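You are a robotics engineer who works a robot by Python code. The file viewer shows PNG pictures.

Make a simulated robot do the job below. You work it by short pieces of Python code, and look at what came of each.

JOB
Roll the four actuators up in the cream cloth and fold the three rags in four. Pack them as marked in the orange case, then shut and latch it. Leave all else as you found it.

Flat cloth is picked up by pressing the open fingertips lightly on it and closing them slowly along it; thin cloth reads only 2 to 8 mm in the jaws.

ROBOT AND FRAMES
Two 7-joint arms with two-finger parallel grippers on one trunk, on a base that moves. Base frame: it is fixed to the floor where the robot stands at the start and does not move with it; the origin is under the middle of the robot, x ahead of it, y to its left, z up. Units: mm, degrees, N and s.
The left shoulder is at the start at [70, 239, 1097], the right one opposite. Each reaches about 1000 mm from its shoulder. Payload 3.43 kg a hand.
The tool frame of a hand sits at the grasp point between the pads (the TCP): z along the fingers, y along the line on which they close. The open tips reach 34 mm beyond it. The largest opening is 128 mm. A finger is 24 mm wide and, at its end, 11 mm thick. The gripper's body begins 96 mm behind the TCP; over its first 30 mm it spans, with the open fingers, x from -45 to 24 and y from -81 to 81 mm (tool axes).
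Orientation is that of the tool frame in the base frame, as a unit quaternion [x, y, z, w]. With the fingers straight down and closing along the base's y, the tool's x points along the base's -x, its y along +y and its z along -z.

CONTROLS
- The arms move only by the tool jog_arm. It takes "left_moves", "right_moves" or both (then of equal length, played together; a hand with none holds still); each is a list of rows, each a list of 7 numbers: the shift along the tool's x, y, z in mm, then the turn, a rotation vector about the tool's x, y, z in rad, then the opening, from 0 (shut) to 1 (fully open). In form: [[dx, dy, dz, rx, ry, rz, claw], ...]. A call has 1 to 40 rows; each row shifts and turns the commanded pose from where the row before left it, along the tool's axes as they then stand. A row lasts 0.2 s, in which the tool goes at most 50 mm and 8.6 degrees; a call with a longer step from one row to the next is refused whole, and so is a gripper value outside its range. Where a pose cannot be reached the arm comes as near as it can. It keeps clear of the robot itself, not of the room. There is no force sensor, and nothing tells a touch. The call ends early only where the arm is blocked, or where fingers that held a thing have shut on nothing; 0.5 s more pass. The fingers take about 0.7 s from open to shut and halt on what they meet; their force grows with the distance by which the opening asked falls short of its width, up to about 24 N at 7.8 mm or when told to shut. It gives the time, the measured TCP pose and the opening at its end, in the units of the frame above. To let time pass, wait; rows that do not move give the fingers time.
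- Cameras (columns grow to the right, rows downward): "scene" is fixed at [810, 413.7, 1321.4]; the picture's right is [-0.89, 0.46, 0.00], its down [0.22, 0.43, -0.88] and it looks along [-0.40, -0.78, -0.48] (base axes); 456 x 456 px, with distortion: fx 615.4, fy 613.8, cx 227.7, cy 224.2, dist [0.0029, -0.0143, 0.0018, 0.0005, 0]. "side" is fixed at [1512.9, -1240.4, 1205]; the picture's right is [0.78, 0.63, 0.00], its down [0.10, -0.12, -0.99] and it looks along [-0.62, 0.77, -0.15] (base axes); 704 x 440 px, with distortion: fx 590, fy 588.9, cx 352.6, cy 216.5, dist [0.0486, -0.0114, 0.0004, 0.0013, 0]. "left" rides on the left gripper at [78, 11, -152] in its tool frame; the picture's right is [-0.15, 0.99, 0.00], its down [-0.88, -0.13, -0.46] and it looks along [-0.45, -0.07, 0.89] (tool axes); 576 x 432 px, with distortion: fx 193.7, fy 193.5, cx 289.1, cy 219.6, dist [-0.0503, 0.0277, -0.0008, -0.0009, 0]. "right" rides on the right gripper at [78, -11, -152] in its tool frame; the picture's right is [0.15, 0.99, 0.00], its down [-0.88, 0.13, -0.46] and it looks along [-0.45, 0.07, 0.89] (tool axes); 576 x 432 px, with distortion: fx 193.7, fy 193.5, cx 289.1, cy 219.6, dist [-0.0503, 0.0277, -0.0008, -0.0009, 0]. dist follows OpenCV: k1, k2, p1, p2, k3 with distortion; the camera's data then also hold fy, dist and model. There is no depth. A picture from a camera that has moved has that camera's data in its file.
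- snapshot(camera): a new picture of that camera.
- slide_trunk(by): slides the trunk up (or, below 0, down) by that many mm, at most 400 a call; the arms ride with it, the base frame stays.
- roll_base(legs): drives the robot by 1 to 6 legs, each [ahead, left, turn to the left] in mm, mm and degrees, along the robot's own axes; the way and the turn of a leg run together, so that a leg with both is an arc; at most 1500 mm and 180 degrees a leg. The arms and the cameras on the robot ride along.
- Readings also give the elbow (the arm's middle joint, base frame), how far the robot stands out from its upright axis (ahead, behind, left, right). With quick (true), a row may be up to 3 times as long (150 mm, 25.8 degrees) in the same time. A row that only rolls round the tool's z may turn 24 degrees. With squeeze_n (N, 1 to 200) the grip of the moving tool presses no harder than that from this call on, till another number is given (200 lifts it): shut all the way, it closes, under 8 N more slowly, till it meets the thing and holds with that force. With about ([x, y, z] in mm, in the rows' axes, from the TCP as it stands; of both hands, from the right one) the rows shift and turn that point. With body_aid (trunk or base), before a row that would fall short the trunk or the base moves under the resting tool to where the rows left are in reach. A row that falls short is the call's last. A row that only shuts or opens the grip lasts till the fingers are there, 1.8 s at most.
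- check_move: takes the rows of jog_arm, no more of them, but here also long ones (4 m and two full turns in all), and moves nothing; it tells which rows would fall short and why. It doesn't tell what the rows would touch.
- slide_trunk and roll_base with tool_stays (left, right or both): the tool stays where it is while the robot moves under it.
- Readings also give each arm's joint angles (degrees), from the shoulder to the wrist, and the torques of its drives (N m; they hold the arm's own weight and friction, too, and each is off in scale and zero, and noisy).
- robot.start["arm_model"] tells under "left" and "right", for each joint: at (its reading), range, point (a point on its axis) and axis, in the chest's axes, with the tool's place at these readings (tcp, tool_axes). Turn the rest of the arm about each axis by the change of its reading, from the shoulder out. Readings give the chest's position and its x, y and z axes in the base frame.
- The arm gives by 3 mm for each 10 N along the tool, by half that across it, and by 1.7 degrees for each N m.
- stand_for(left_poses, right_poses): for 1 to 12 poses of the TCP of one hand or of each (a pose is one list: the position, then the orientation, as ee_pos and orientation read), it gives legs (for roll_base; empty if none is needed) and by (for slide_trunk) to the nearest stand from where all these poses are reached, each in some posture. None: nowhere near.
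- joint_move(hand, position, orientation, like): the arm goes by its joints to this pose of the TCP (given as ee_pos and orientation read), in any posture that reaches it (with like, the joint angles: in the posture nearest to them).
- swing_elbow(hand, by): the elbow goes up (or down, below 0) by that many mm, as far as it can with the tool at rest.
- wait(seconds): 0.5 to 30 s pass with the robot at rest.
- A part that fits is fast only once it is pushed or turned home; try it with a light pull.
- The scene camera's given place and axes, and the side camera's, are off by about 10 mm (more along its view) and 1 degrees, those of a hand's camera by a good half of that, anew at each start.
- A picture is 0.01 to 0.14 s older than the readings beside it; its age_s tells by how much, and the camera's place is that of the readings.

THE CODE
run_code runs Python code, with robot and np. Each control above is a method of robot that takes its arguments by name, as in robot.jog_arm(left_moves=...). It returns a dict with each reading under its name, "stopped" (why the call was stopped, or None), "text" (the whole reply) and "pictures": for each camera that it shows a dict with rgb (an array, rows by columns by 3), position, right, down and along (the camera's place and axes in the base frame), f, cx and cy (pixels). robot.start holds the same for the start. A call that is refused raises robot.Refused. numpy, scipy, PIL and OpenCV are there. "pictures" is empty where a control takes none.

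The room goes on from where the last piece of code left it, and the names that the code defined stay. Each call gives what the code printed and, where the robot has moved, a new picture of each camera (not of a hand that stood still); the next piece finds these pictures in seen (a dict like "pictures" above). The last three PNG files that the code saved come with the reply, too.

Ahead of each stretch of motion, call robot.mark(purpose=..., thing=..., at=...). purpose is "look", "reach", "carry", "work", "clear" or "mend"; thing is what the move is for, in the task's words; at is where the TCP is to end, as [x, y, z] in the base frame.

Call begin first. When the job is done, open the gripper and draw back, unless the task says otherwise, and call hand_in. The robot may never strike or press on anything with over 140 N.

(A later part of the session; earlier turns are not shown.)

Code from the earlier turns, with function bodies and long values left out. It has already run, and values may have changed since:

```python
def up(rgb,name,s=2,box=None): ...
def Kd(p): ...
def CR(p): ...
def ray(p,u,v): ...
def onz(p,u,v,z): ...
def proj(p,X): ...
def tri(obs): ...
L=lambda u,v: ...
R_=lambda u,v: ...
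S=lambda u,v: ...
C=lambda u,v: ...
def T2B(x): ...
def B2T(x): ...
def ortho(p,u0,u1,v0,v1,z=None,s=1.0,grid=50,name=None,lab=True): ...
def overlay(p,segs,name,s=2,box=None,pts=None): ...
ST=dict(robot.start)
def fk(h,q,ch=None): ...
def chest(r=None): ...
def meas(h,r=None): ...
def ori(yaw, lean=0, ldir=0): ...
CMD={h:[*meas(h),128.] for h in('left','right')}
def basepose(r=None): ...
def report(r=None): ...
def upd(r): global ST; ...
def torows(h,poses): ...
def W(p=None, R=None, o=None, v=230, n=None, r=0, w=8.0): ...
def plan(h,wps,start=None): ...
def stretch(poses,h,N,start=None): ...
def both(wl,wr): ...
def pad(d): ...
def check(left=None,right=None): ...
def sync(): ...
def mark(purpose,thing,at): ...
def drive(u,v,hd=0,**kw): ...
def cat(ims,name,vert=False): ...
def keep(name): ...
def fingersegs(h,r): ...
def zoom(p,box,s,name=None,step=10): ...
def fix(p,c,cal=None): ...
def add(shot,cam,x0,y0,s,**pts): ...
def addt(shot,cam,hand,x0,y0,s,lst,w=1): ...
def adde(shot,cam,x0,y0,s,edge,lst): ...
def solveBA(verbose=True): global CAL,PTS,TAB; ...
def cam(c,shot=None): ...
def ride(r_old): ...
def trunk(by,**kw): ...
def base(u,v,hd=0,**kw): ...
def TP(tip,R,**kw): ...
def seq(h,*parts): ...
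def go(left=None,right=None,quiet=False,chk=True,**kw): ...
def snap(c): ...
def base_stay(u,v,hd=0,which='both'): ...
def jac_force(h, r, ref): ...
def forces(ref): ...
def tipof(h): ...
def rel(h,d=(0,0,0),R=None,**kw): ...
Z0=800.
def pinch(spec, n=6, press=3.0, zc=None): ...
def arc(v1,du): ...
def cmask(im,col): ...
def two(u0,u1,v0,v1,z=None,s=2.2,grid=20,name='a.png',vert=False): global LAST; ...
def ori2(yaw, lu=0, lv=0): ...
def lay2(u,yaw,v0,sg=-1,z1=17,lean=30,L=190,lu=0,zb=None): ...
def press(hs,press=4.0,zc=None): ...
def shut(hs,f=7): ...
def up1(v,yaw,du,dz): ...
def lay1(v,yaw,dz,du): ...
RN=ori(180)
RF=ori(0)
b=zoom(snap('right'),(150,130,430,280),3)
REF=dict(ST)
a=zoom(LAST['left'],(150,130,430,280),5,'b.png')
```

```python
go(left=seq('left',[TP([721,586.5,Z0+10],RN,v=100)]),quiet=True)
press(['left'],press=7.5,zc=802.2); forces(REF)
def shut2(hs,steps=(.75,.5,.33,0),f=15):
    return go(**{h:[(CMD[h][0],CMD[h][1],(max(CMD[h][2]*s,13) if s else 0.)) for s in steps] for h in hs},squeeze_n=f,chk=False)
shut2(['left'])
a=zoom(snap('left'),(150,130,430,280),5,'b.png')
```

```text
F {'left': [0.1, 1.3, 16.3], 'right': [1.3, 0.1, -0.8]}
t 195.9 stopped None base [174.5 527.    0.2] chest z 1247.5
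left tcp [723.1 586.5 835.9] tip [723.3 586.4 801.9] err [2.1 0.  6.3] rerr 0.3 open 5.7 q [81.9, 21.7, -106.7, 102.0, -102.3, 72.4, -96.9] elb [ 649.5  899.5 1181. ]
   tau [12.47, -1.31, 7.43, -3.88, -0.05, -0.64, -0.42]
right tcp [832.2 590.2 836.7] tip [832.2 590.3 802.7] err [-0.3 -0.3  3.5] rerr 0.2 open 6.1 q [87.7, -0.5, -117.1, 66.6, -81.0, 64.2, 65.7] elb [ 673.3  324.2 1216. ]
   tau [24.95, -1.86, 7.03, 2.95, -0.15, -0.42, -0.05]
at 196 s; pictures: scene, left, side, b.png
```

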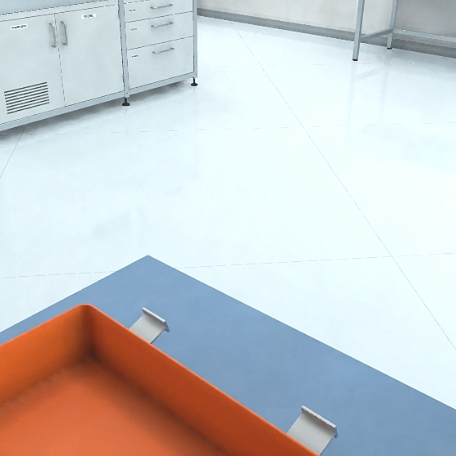

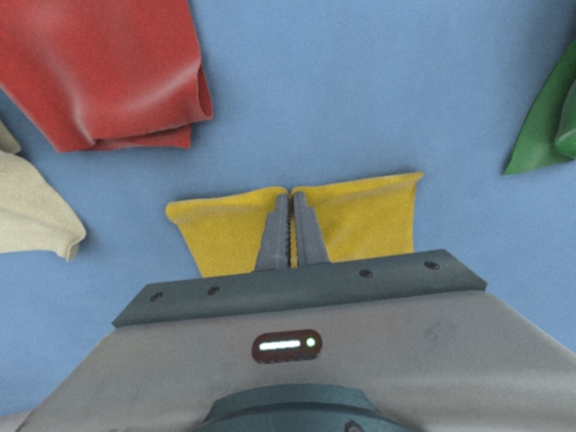

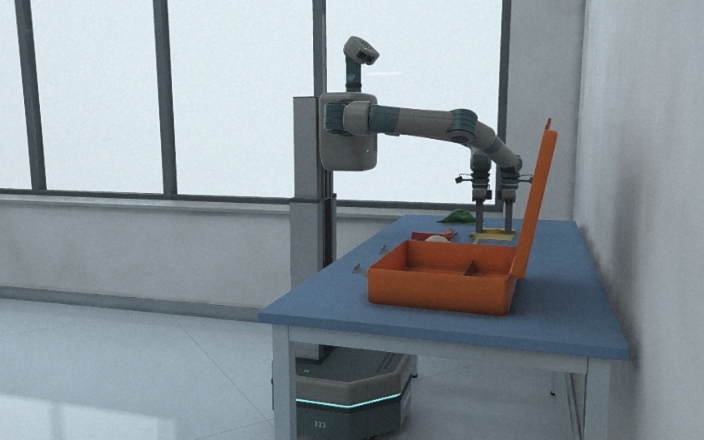

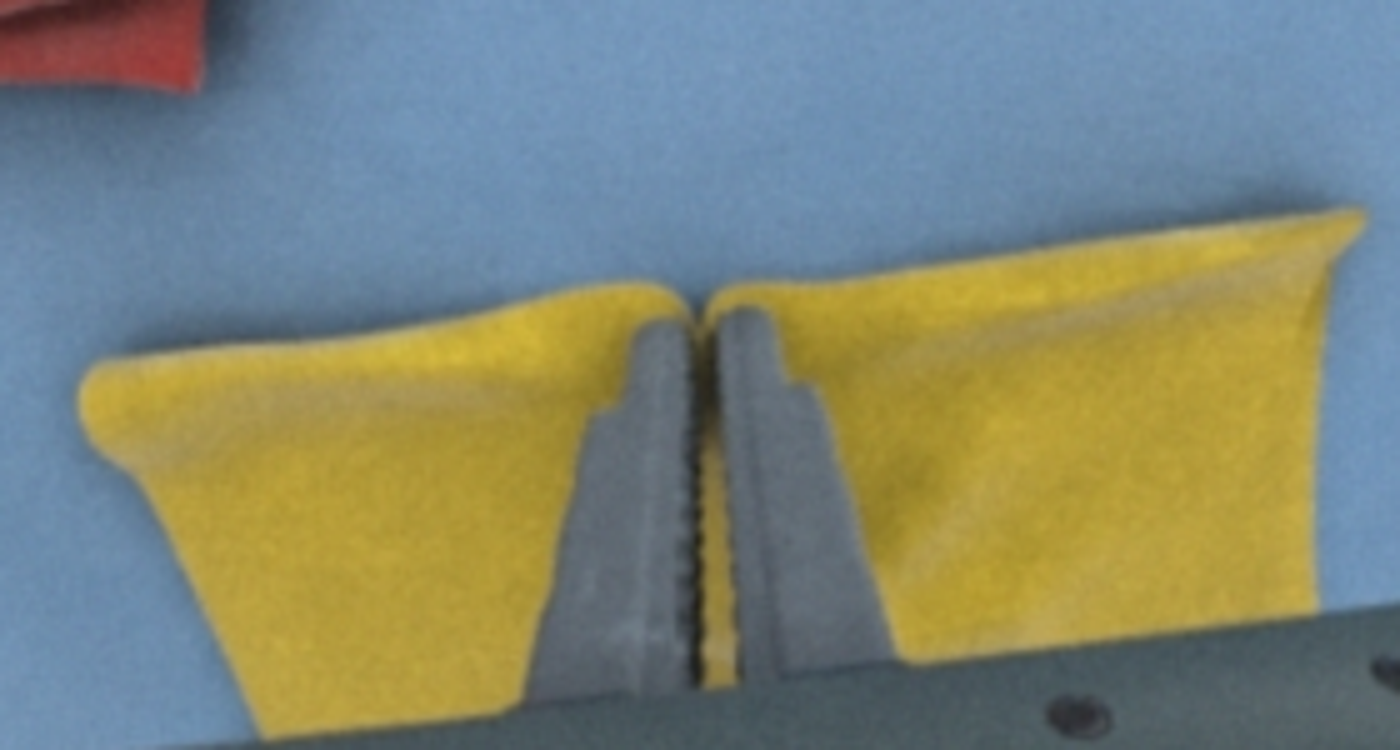

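```python
mark('work','yellow rag',[770,400,Z0+40])
go(**both([TP([721.5,588,Z0+60],RN,v=140,r=20),TP([721.5,630,Z0+165],RN,v=160)],[TP([832.5,590,Z0+60],RF,v=140,r=20),TP([833,630,Z0+165],RF,v=160)]),squeeze_n=15)
a=zoom(snap('left'),(180,130,400,280),4);b=zoom(snap('right'),(180,130,400,280),4);cat([a,b],'a.png')
zoom(snap('side'),(440,170,560,260),9,'c.png')
def lay3(u,yaw,v0,v1,z1=15,lean=25,zb=None,h0=146):
    zb=Z0 if zb is None else zb; sg=np.sign(v1-v0); L=abs(v1-v0)
    return [TP([u,v0+sg*14,zb+h0],ori2(yaw,0,sg*2),v=110,r=12),TP([u,v0+sg*(L-125),zb+98],ori2(yaw,0,sg*lean*.45),v=130,r=40),TP([u,v1,zb+z1],ori2(yaw,0,sg*lean),v=130)]
check(**both(lay3(721.5,180,630,400,lean=28),lay3(833,0,630,400,lean=28)))
```

```text
t 198.4 stopped None base [174.5 527.    0.2] chest z 1247.6
left tcp [722.6 631.4 997.8] tip [722.6 631.5 963.8] err [ 1.1  1.4 -1.2] rerr 0.2 open 2.3 q [95.9, 29.6, -99.6, 111.2, -87.7, 82.1, -99.3] elb [ 631.9  953.4 1283. ]
   tau [18.5, -2.27, 15.8, -3.86, 0.11, -0.32, -0.44]
right tcp [832.3 630.2 998.4] tip [832.3 630.2 964.4] err [-0.7  0.2 -0.6] rerr 0.1 open 2.3 q [100.6, -2.4, -110.5, 68.4, -72.1, 74.8, 66.7] elb [ 668.1  340.4 1316. ]
   tau [29.99, 0.85, 9.14, 1.23, -0.16, -0.03, -0.05]
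13 rows: every row is in reach
at 199 s; pictures: scene, right, left, side, a.png, c.png
```

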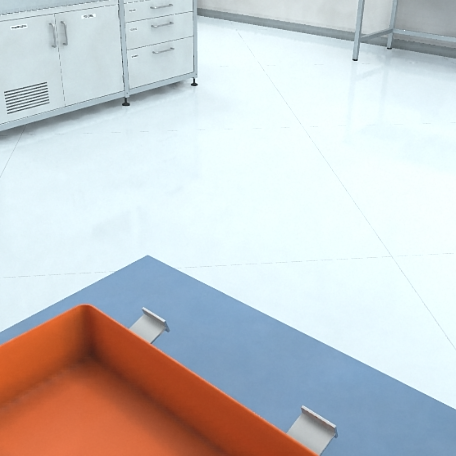

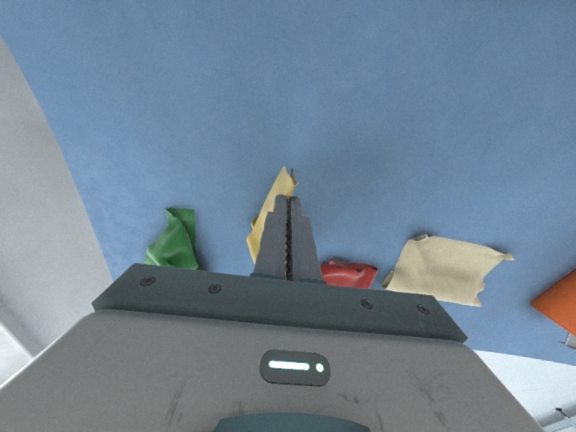

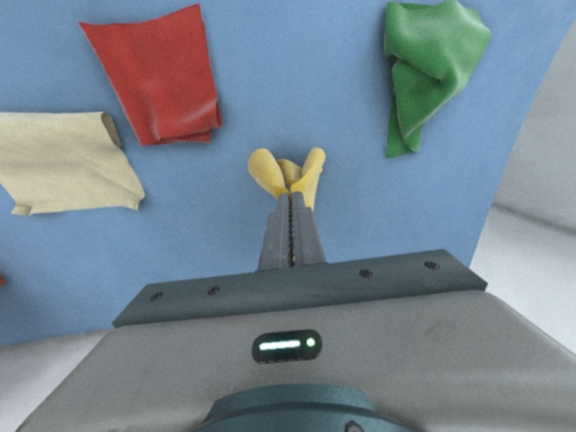

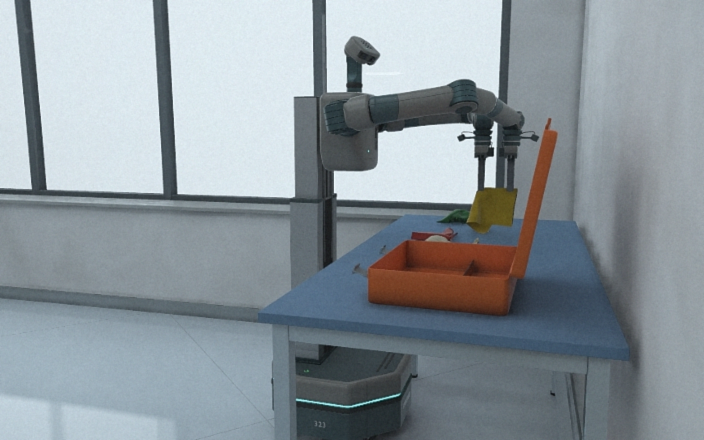

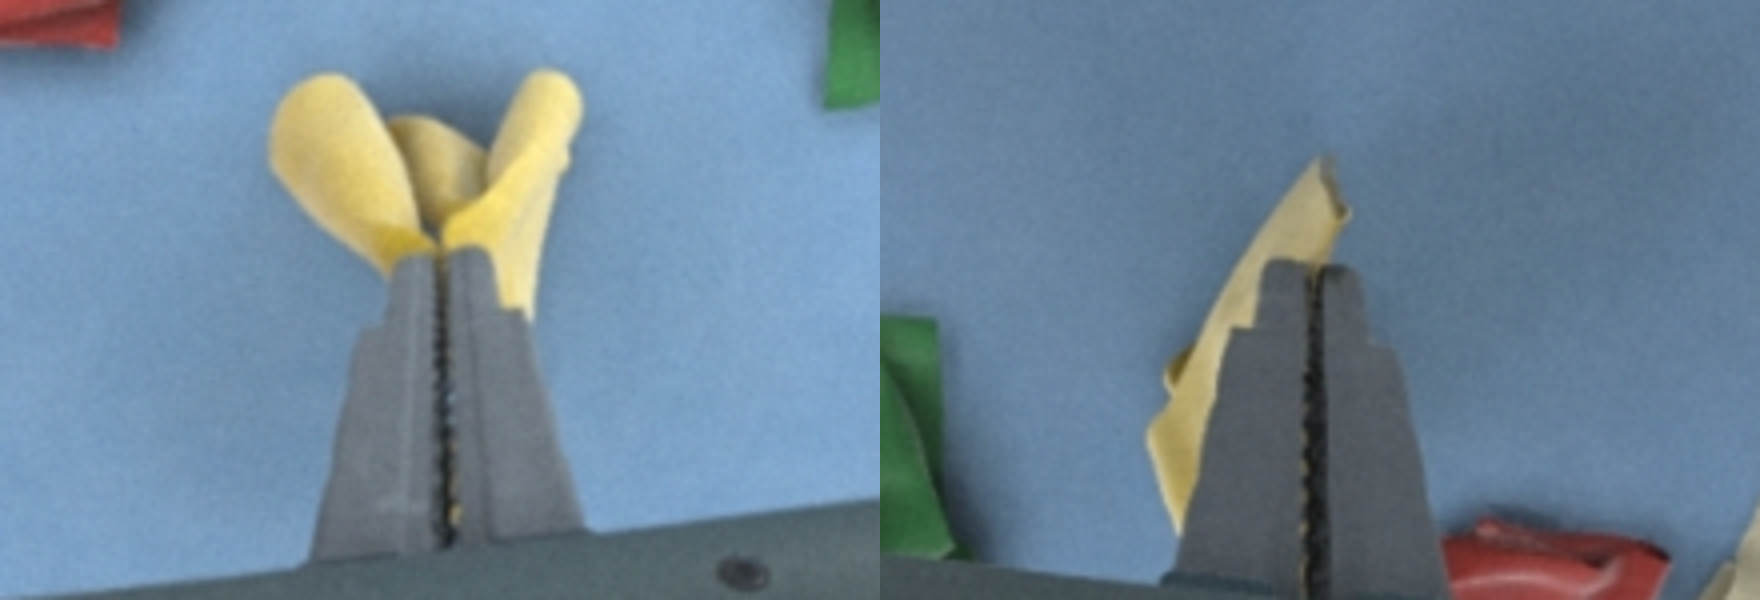

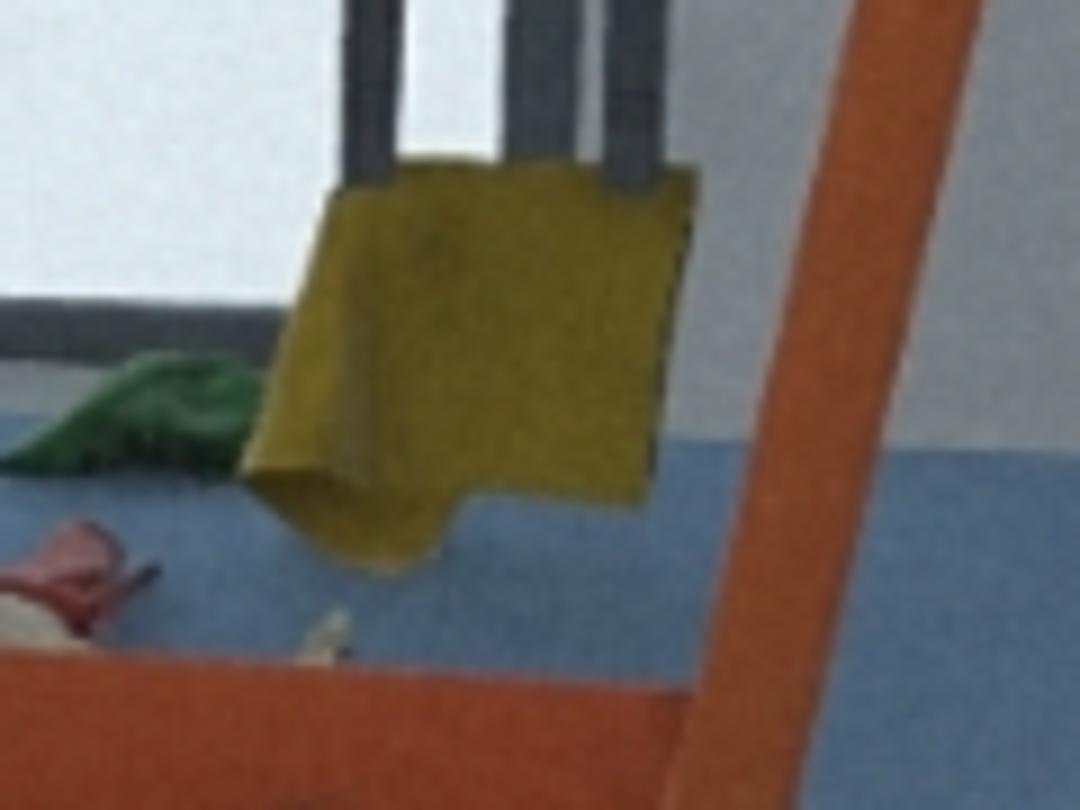

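```python
mark('mend','yellow rag',[780,450,Z0+40])
go(**both(lay3(721.5,180,630,440,lean=25),lay3(833,0,630,440,lean=25)),quiet=True)
go(left=seq('left',[W(o=26,n=1)],[W(n=1)]),right=seq('right',[W(o=26,n=1)],[W(n=1)]),quiet=True,squeeze_n=200)
go(**both([TP([721.5,430,Z0+50],ori2(180,0,-18),v=120,r=15),TP([680,520,Z0+110],ori(180),r=40),TP([700,750,Z0+100],ori(-100))],[TP([833,430,Z0+50],ori2(0,0,-18),v=120,r=15),TP([850,500,Z0+90],ori(0),r=20),TP([850,550,Z0+80],ori(0))]))
two(640,920,380,720)
```

```text
t 208.3 stopped None base [174.5 527.    0.2] chest z 1248.5
left tcp [700.4 751.1 933.4] tip [700.3 751.2 899.4] err [ 0.4  1.1 -0.6] rerr 0.3 open 26.2 q [88.9, 45.8, -101.3, 118.0, -96.6, 79.8, -27.4] elb [ 566.1 1055.5 1236. ]
   tau [16.49, -1.77, 14.81, -2.98, 0.09, -0.28, -0.45]
right tcp [849.3 550.1 914.2] tip [849.5 550.2 880.2] err [-0.7  0.1  0.2] rerr 0.3 open 26.2 q [94.1, 5.9, -113.6, 72.7, -78.9, 69.0, 64.0] elb [ 675.6  277.7 1267. ]
   tau [31.19, -0.71, 9.38, 1.9, -0.15, 0.0, -0.03]
at 208 s; pictures: scene, right, left, side, a.png
```

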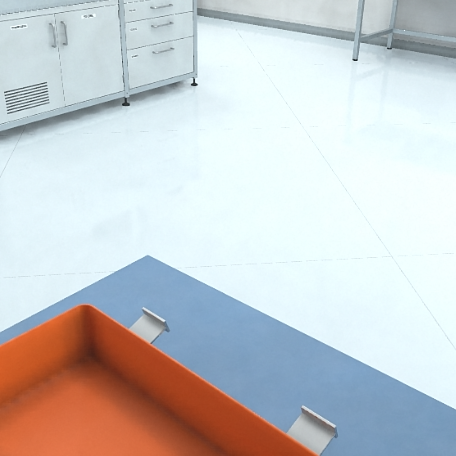

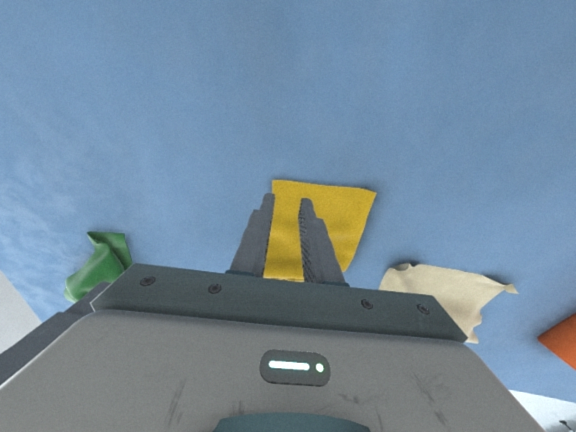

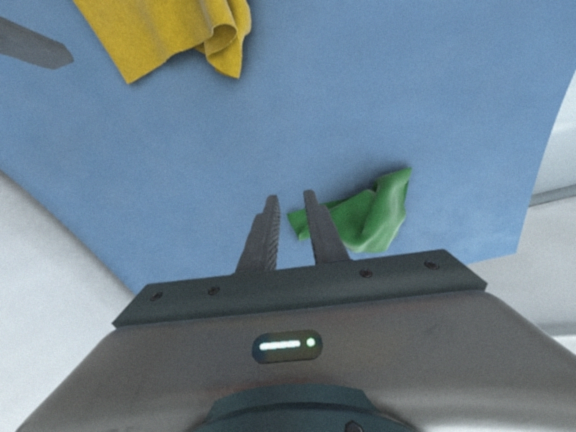

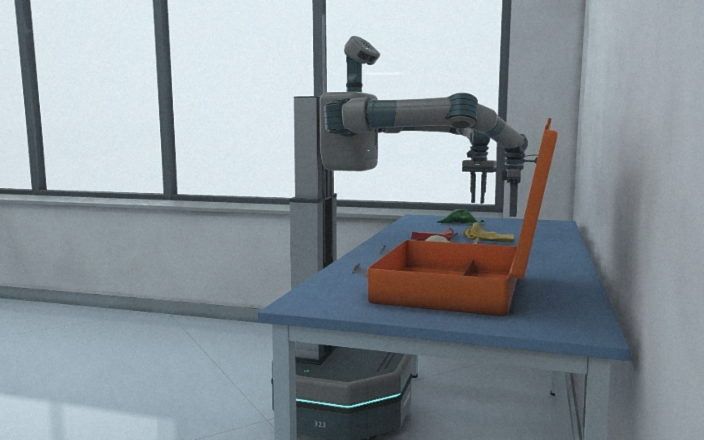

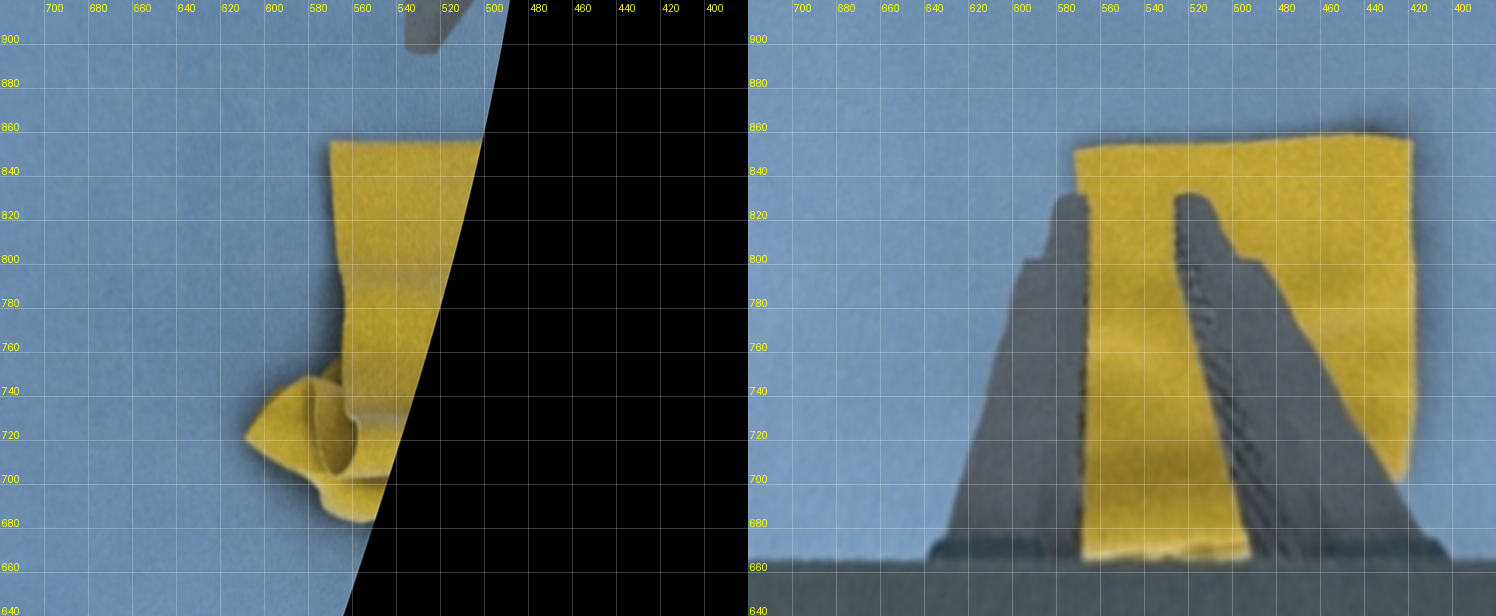

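```python
go(right=seq('right',[TP([853,550,Z0+10],ori(0),o=28,v=150)]),quiet=True); REF=dict(ST)
press(['right'],press=4,zc=802.6); forces(REF)
shut2(['right'],steps=(.72,.48,0),f=15)
go(right=plan('right',[TP([850,548,Z0+35],ori(0),v=120,r=12),TP([835,500,Z0+75],ori(40),v=150)]))
two(640,920,380,720)
a=zoom(LAST['right'],(150,100,430,280),5,'b.png')
```

```text
F {'left': [-0.3, 0.0, 0.6], 'right': [-0.6, -0.5, 7.1]}
t 216.5 stopped None base [174.5 527.    0.1] chest z 1248.5
left tcp [699.7 750.7 933.5] tip [699.7 750.7 899.5] err [-0.3  0.7 -0.5] rerr 0.2 open 26.2 q [88.8, 45.8, -101.3, 117.9, -96.6, 79.8, -27.4] elb [ 566.1 1055.5 1236. ]
   tau [16.39, -1.07, 14.59, -2.7, 0.0, -0.32, -0.43]
right tcp [853.4 549.3 836.7] tip [853.5 549.3 802.7] err [ 0.4 -0.7  3.7] rerr 0.3 open 0.0 q [87.1, 3.8, -115.7, 66.4, -82.2, 65.0, 62.0] elb [ 674.5  293.3 1213. ]
   tau [25.53, -1.88, 7.04, 3.49, 0.02, -0.26, -0.04]
t 218.6 stopped None base [174.5 527.    0.2] chest z 1248.4
left tcp [700.  750.6 933.3] tip [699.9 750.7 899.3] err [ 0.   0.6 -0.7] rerr 0.3 open 26.2 q [88.9, 45.8, -101.3, 118.0, -96.6, 79.8, -27.3] elb [ 566.1 1055.5 1236. ]
   tau [15.72, -1.1, 14.68, -2.52, -0.06, -0.33, -0.4]
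right tcp [834.6 500.1 908.6] tip [834.6 500.  874.6] err [-0.4  0.1 -0.4] rerr 0.1 open 0.0 q [94.3, 12.9, -113.5, 81.1, -82.2, 68.4, 26.0] elb [ 671.2  225.4 1267. ]
   tau [30.95, -1.32, 9.61, 2.78, -0.2, -0.12, -0.02]
at 219 s; pictures: scene, right, side, a.png, b.png
```

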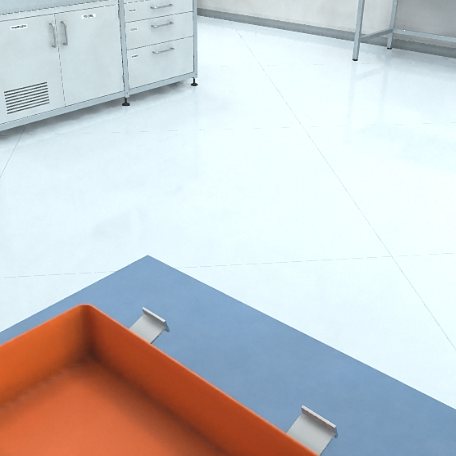

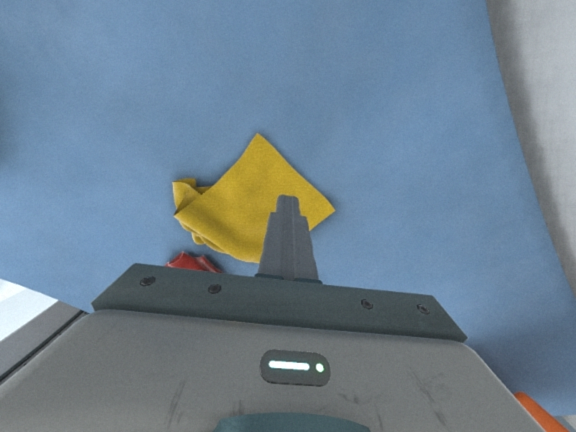

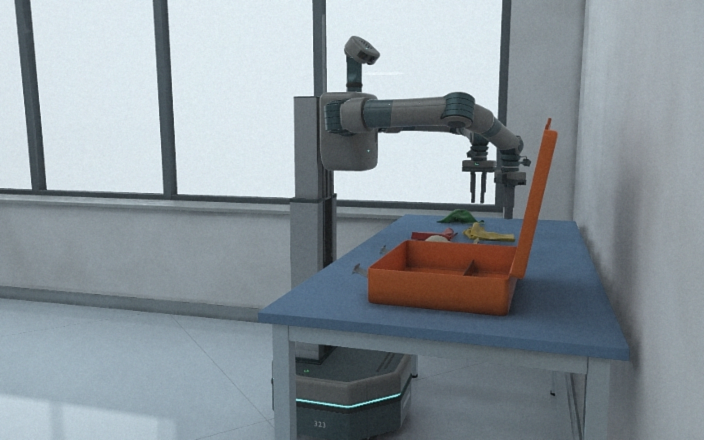

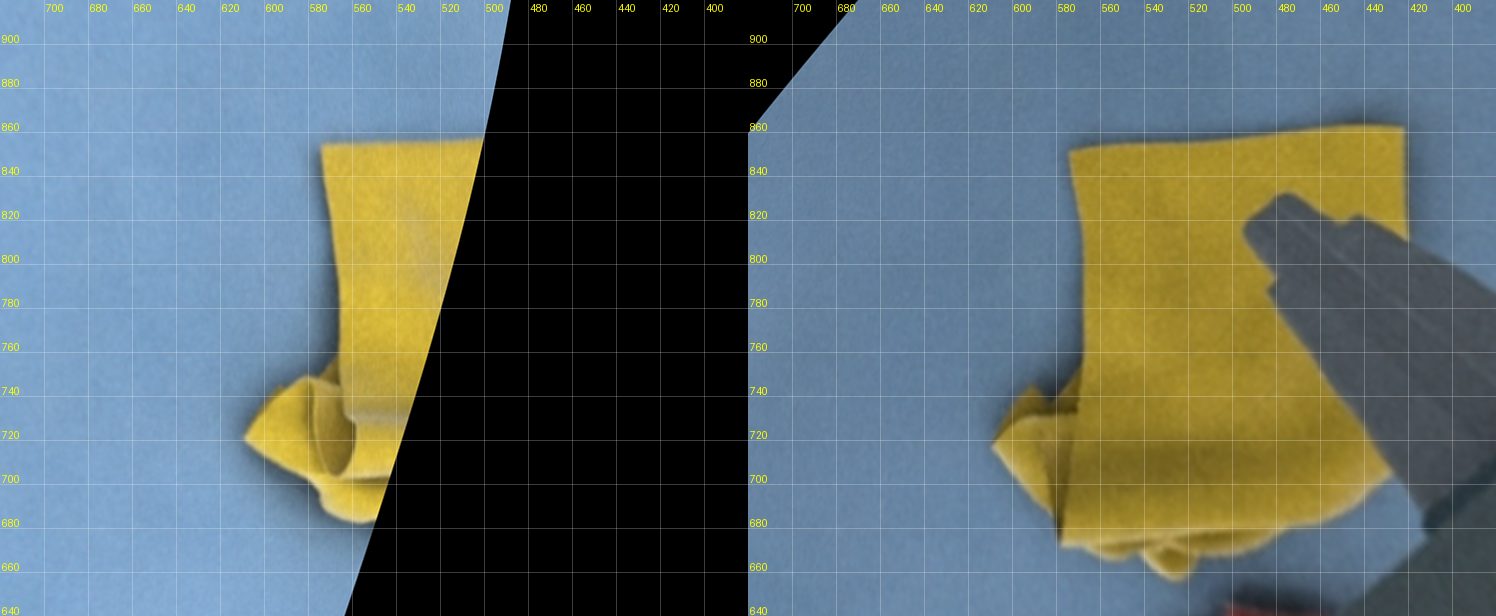

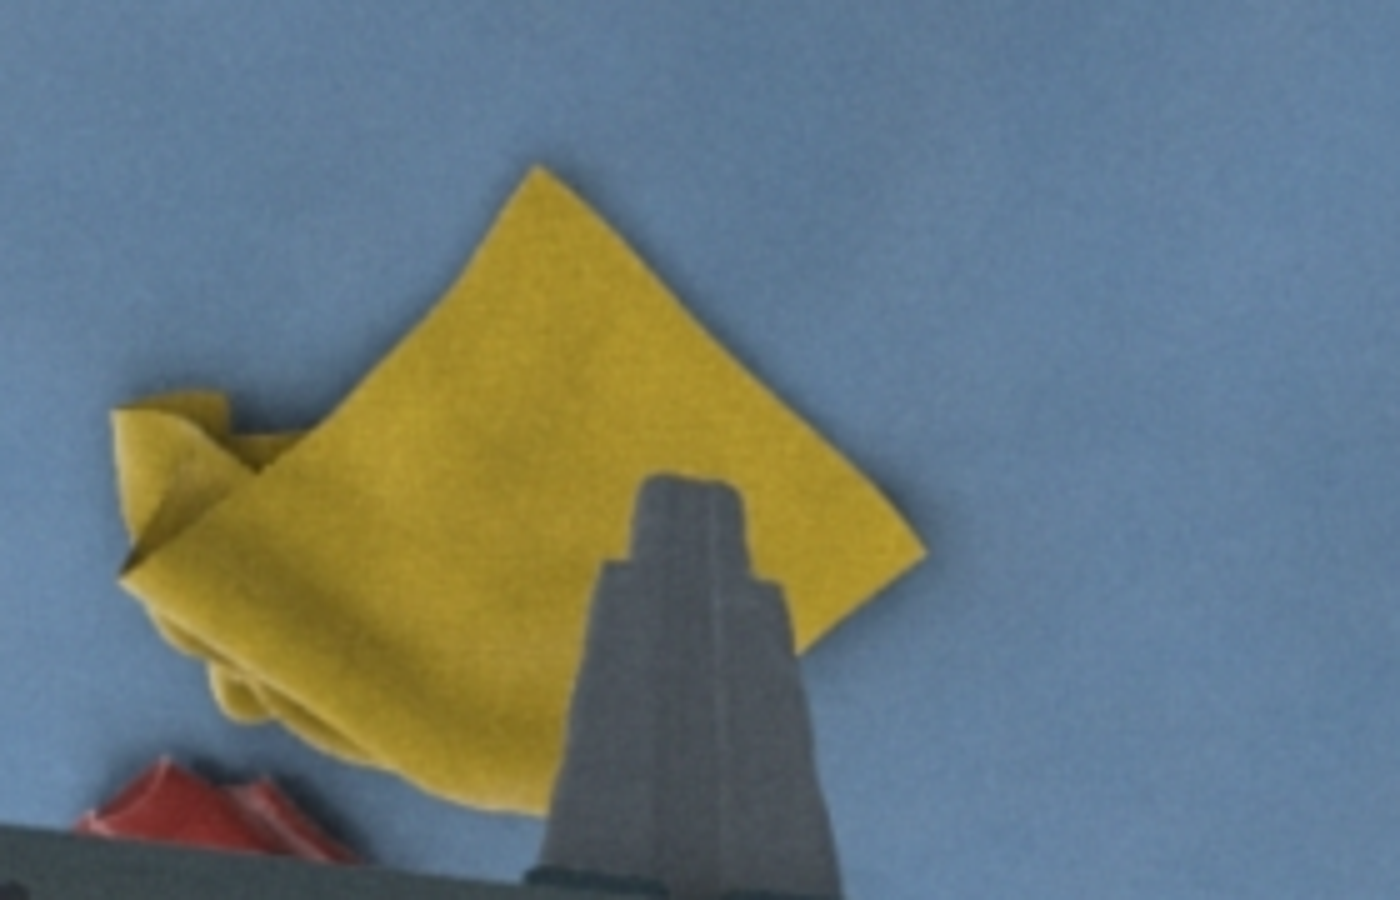

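```python
Rp=ori2(2,0,3)
go(right=seq('right',[TP([851,551,Z0+25],Rp,o=30,v=200,r=10),TP([851,551.5,Z0+10],Rp,v=100)]),quiet=True); REF=dict(ST)
press(['right'],press=5,zc=802.3); forces(REF)
shut2(['right'],steps=(.72,.48,0),f=15)
a=zoom(snap('right'),(150,100,430,280),5,'b.png')
```

```text
F {'left': [-0.1, 0.1, 1.7], 'right': [-0.9, -0.6, 12.8]}
t 223.2 stopped None base [174.5 527.    0.1] chest z 1247.8
left tcp [699.4 750.7 933.3] tip [699.3 750.8 899.3] err [-0.6  0.7 -0.7] rerr 0.3 open 26.2 q [89.3, 45.6, -101.9, 117.9, -96.4, 79.5, -27.3] elb [ 566.6 1054.2 1238. ]
   tau [16.57, -2.18, 14.81, -3.26, -0.05, -0.31, -0.42]
right tcp [851.  553.9 836.6] tip [851.1 552.3 802.6] err [0.  0.6 5.1] rerr 0.4 open 0.0 q [88.1, 1.5, -118.1, 65.3, -81.0, 65.9, 60.8] elb [ 674.7  309.5 1218. ]
   tau [24.83, -0.47, 5.22, 2.87, -0.24, 0.25, -0.06]
at 223 s; pictures: scene, right, side, b.png
```

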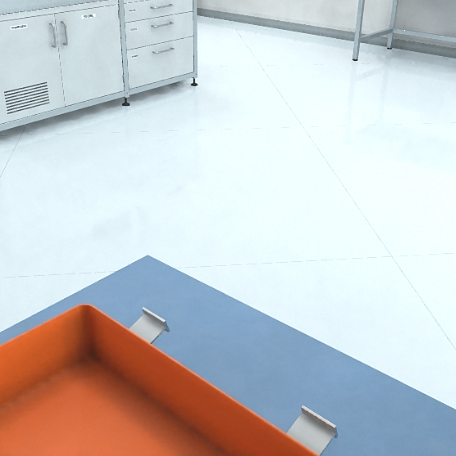

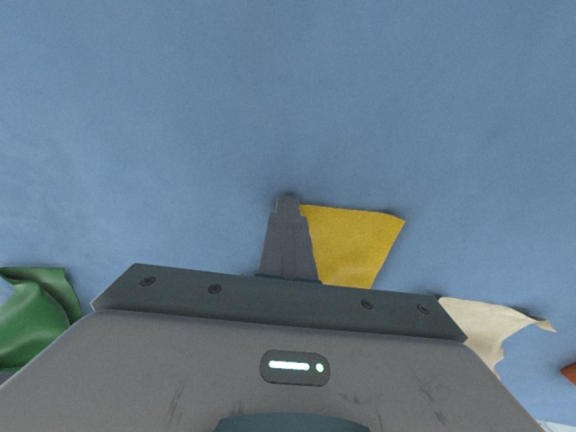

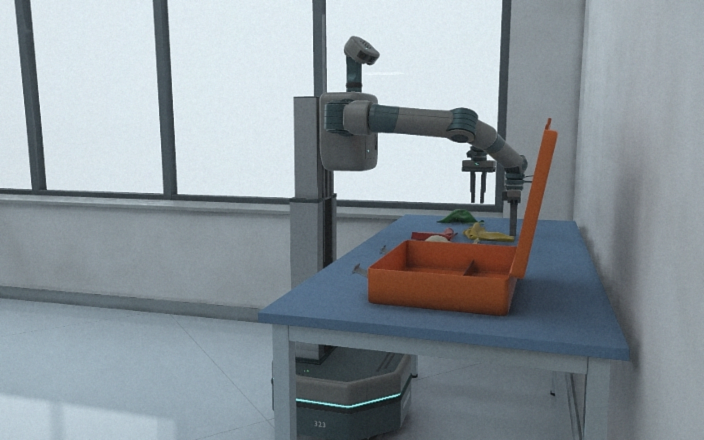

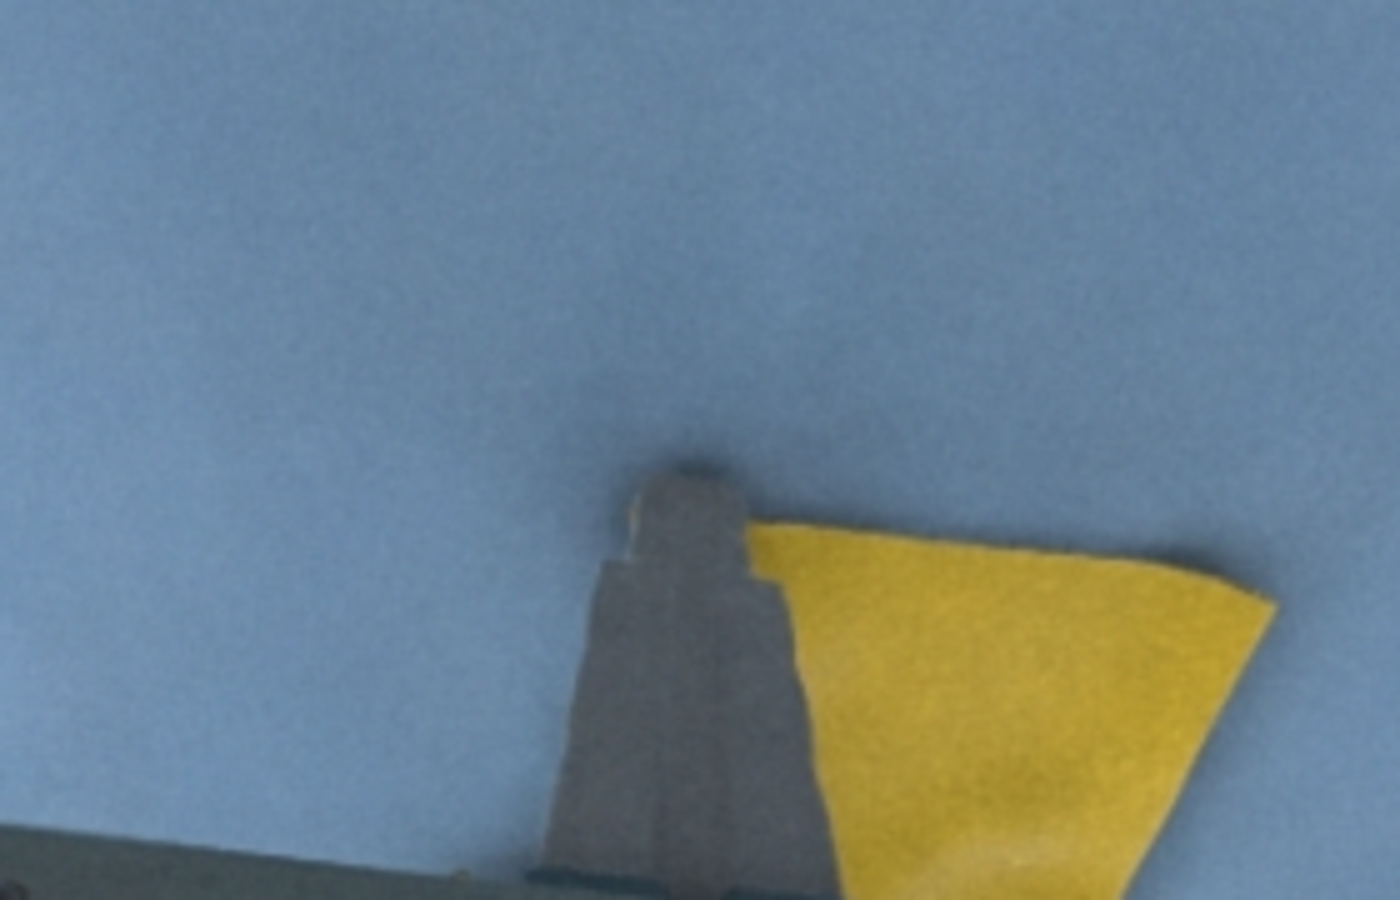

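```python
two(640,920,380,720)
zoom(LAST['left'],(40,0,290,130),6,'b.png')
```

```text
at 223 s; pictures: a.png, b.png
```

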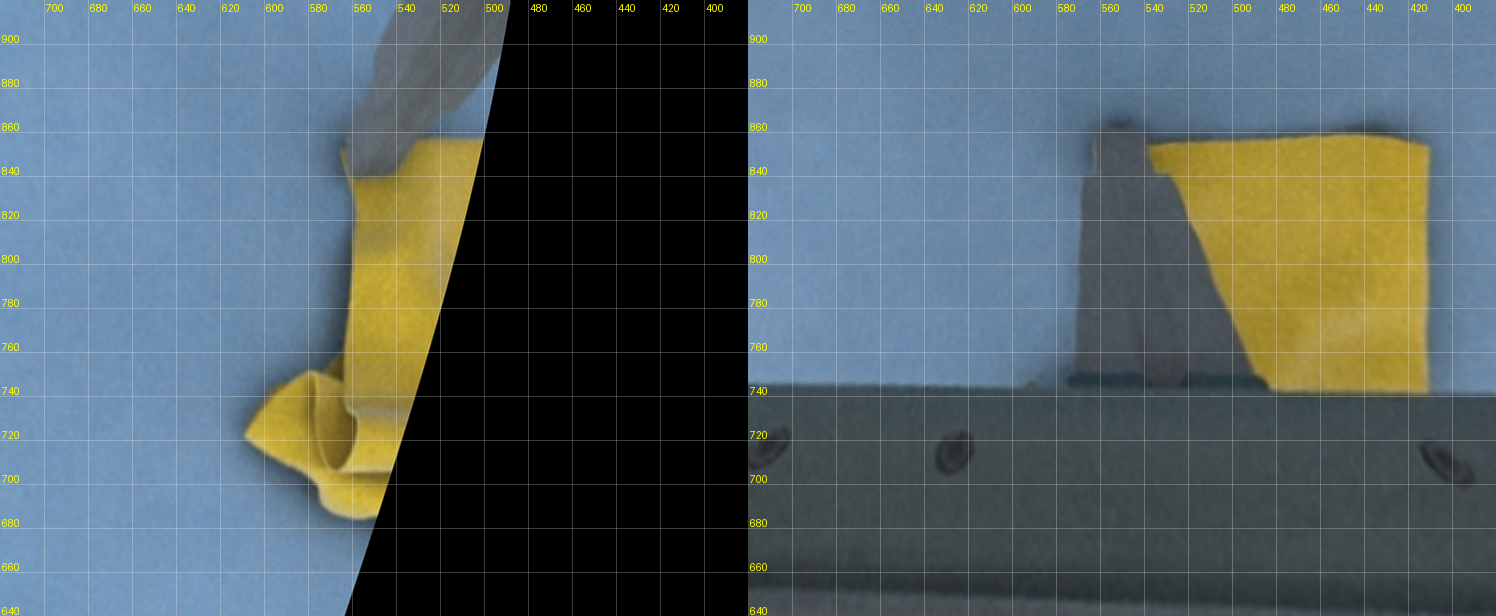

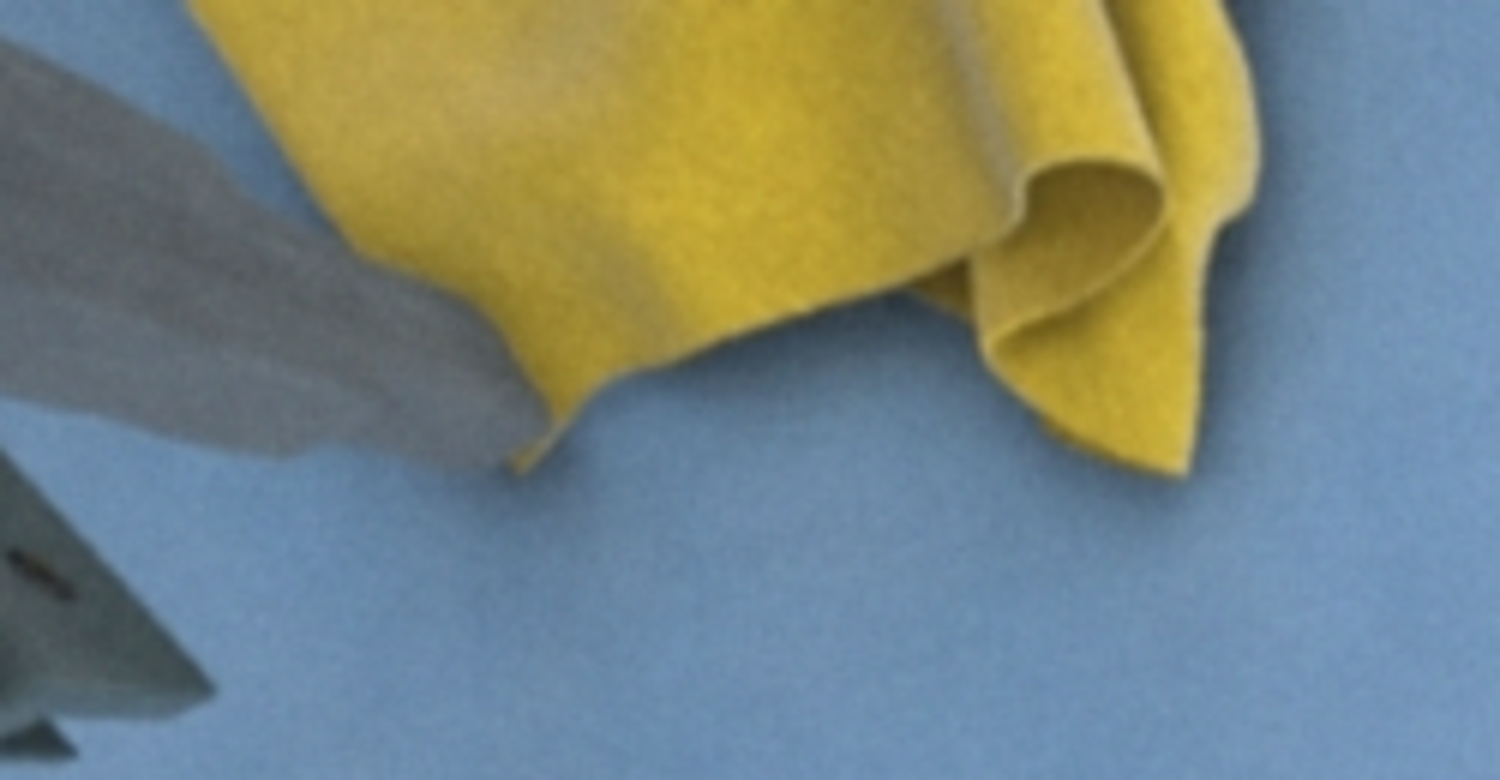

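```python
Rp=ori2(2,0,0.3)
go(right=seq('right',[TP([851,552,Z0+20],Rp,v=120)]),quiet=True)
go(right=seq('right',[TP([850,537,Z0+20],Rp,o=46,n=2)],[TP([850,536,Z0+9],Rp,n=1)]),quiet=True,squeeze_n=200); REF=dict(ST)
press(['right'],press=6.5,zc=802.6); forces(REF)
def shut3(hs,f=20,step=4.5):
    n=int(np.ceil((max(CMD[h][2] for h in hs)-13)/step))
    return go(**{h:[(CMD[h][0],CMD[h][1],o) for o in list(np.linspace(CMD[h][2],13,n+1)[1:])+[0.]] for h in hs},squeeze_n=f,chk=False)
shut3(['right'])
a=zoom(snap('right'),(150,100,430,280),5,'b.png')
```

```text
F {'left': [-0.0, 0.5, 1.4], 'right': [-0.4, -0.6, 13.7]}
t 229.9 stopped None base [174.6 527.1   0.2] chest z 1247.8
left tcp [699.5 750.9 933.6] tip [699.4 750.9 899.6] err [-0.5  0.9 -0.4] rerr 0.2 open 26.2 q [89.3, 45.7, -101.9, 117.9, -96.4, 79.5, -27.4] elb [ 566.6 1054.2 1238. ]
   tau [16.28, -1.51, 14.55, -2.57, 0.05, -0.4, -0.42]
right tcp [850.6 537.1 836.7] tip [850.7 536.9 802.7] err [0.6 1.  6.6] rerr 0.1 open 2.7 q [88.1, 5.0, -117.2, 68.4, -81.5, 64.1, 60.1] elb [ 674.7  283.5 1219. ]
   tau [21.41, -1.25, 5.03, 3.02, -0.21, 0.14, -0.1]
at 230 s; pictures: scene, right, side, b.png
```

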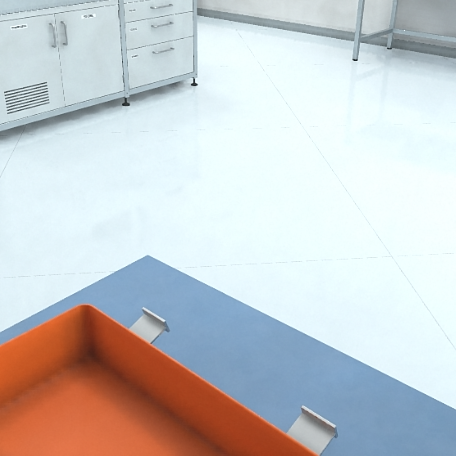

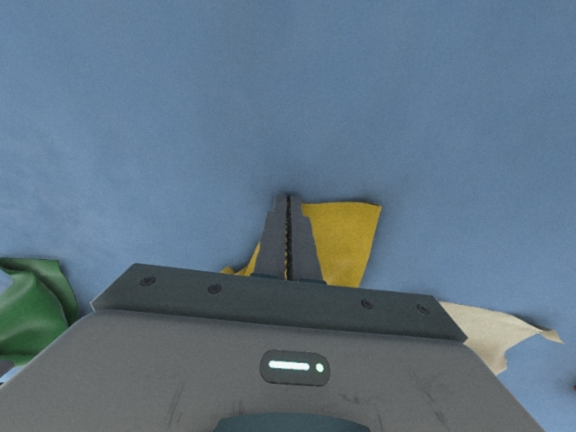

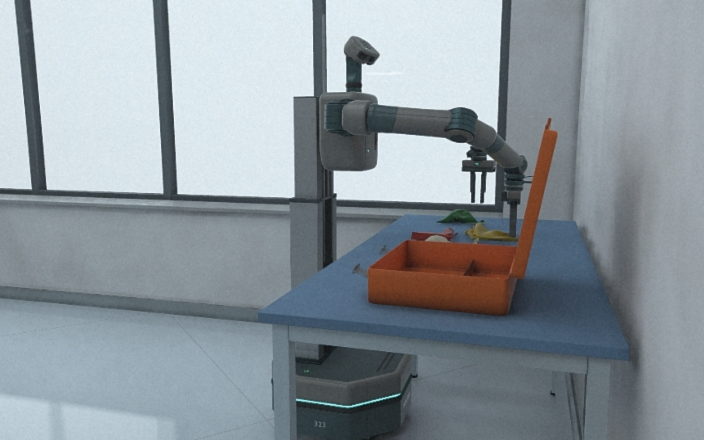

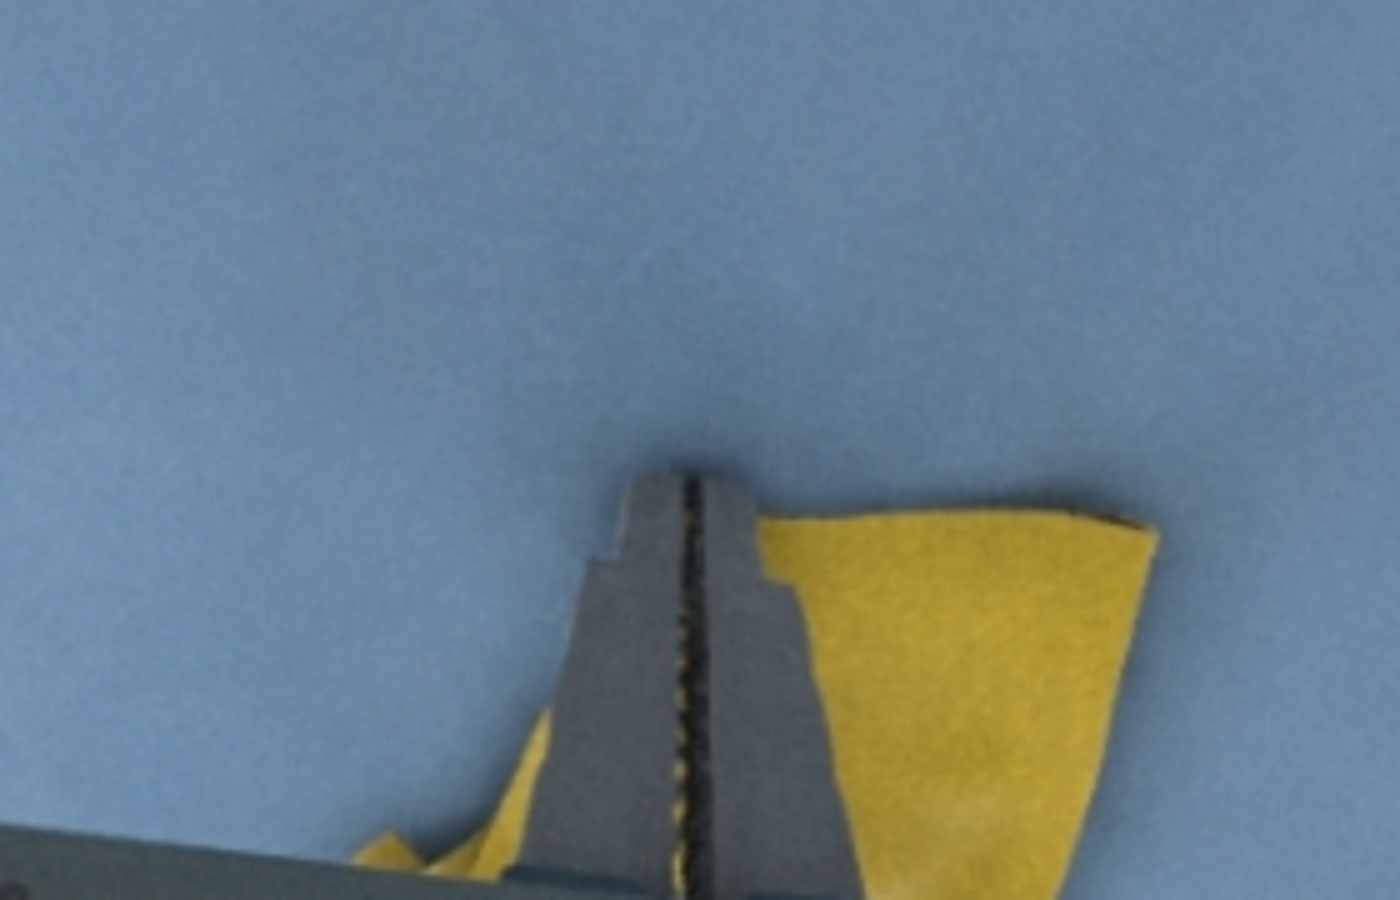

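```python
pr=plan('right',[TP([848,533,Z0+35],ori(5),v=120,r=12),TP([835,470,Z0+95],ori(70),v=160,r=30,w=8),TP([840,400,Z0+85],ori(135),v=160,r=20),TP([848,352,Z0+50],ori(180),v=160)])
pl=plan('left',[TP([760,700,Z0+100],ori(-60),r=40),TP([835,590,Z0+85],ori(0),o=46)])
N=len(pr)
go(right=pr,left=[tuple(CMD['left'])]*(N-len(pl))+pl)
two(640,920,320,700)
```

```text
t 235.5 stopped None base [174.5 527.    0.2] chest z 1247.0
left tcp [835.4 589.4 918.3] tip [835.4 589.6 884.3] err [ 0.4 -0.6 -0.7] rerr 0.4 open 45.6 q [85.9, 18.6, -97.5, 83.3, -93.3, 80.9, 65.3] elb [ 660.5  876.5 1213. ]
   tau [20.58, -1.2, 14.96, -3.33, -0.08, -0.32, -0.36]
right tcp [847.3 350.1 883.8] tip [847.4 350.  849.8] err [-0.7 -1.9 -0.2] rerr 0.3 open 2.7 q [91.6, 29.0, -112.5, 85.3, -87.2, 68.3, -124.2] elb [ 636.5  110.9 1245. ]
   tau [28.79, -1.33, 10.17, 3.03, -0.09, 0.04, -0.13]
at 236 s; pictures: scene, right, left, side, a.png
```

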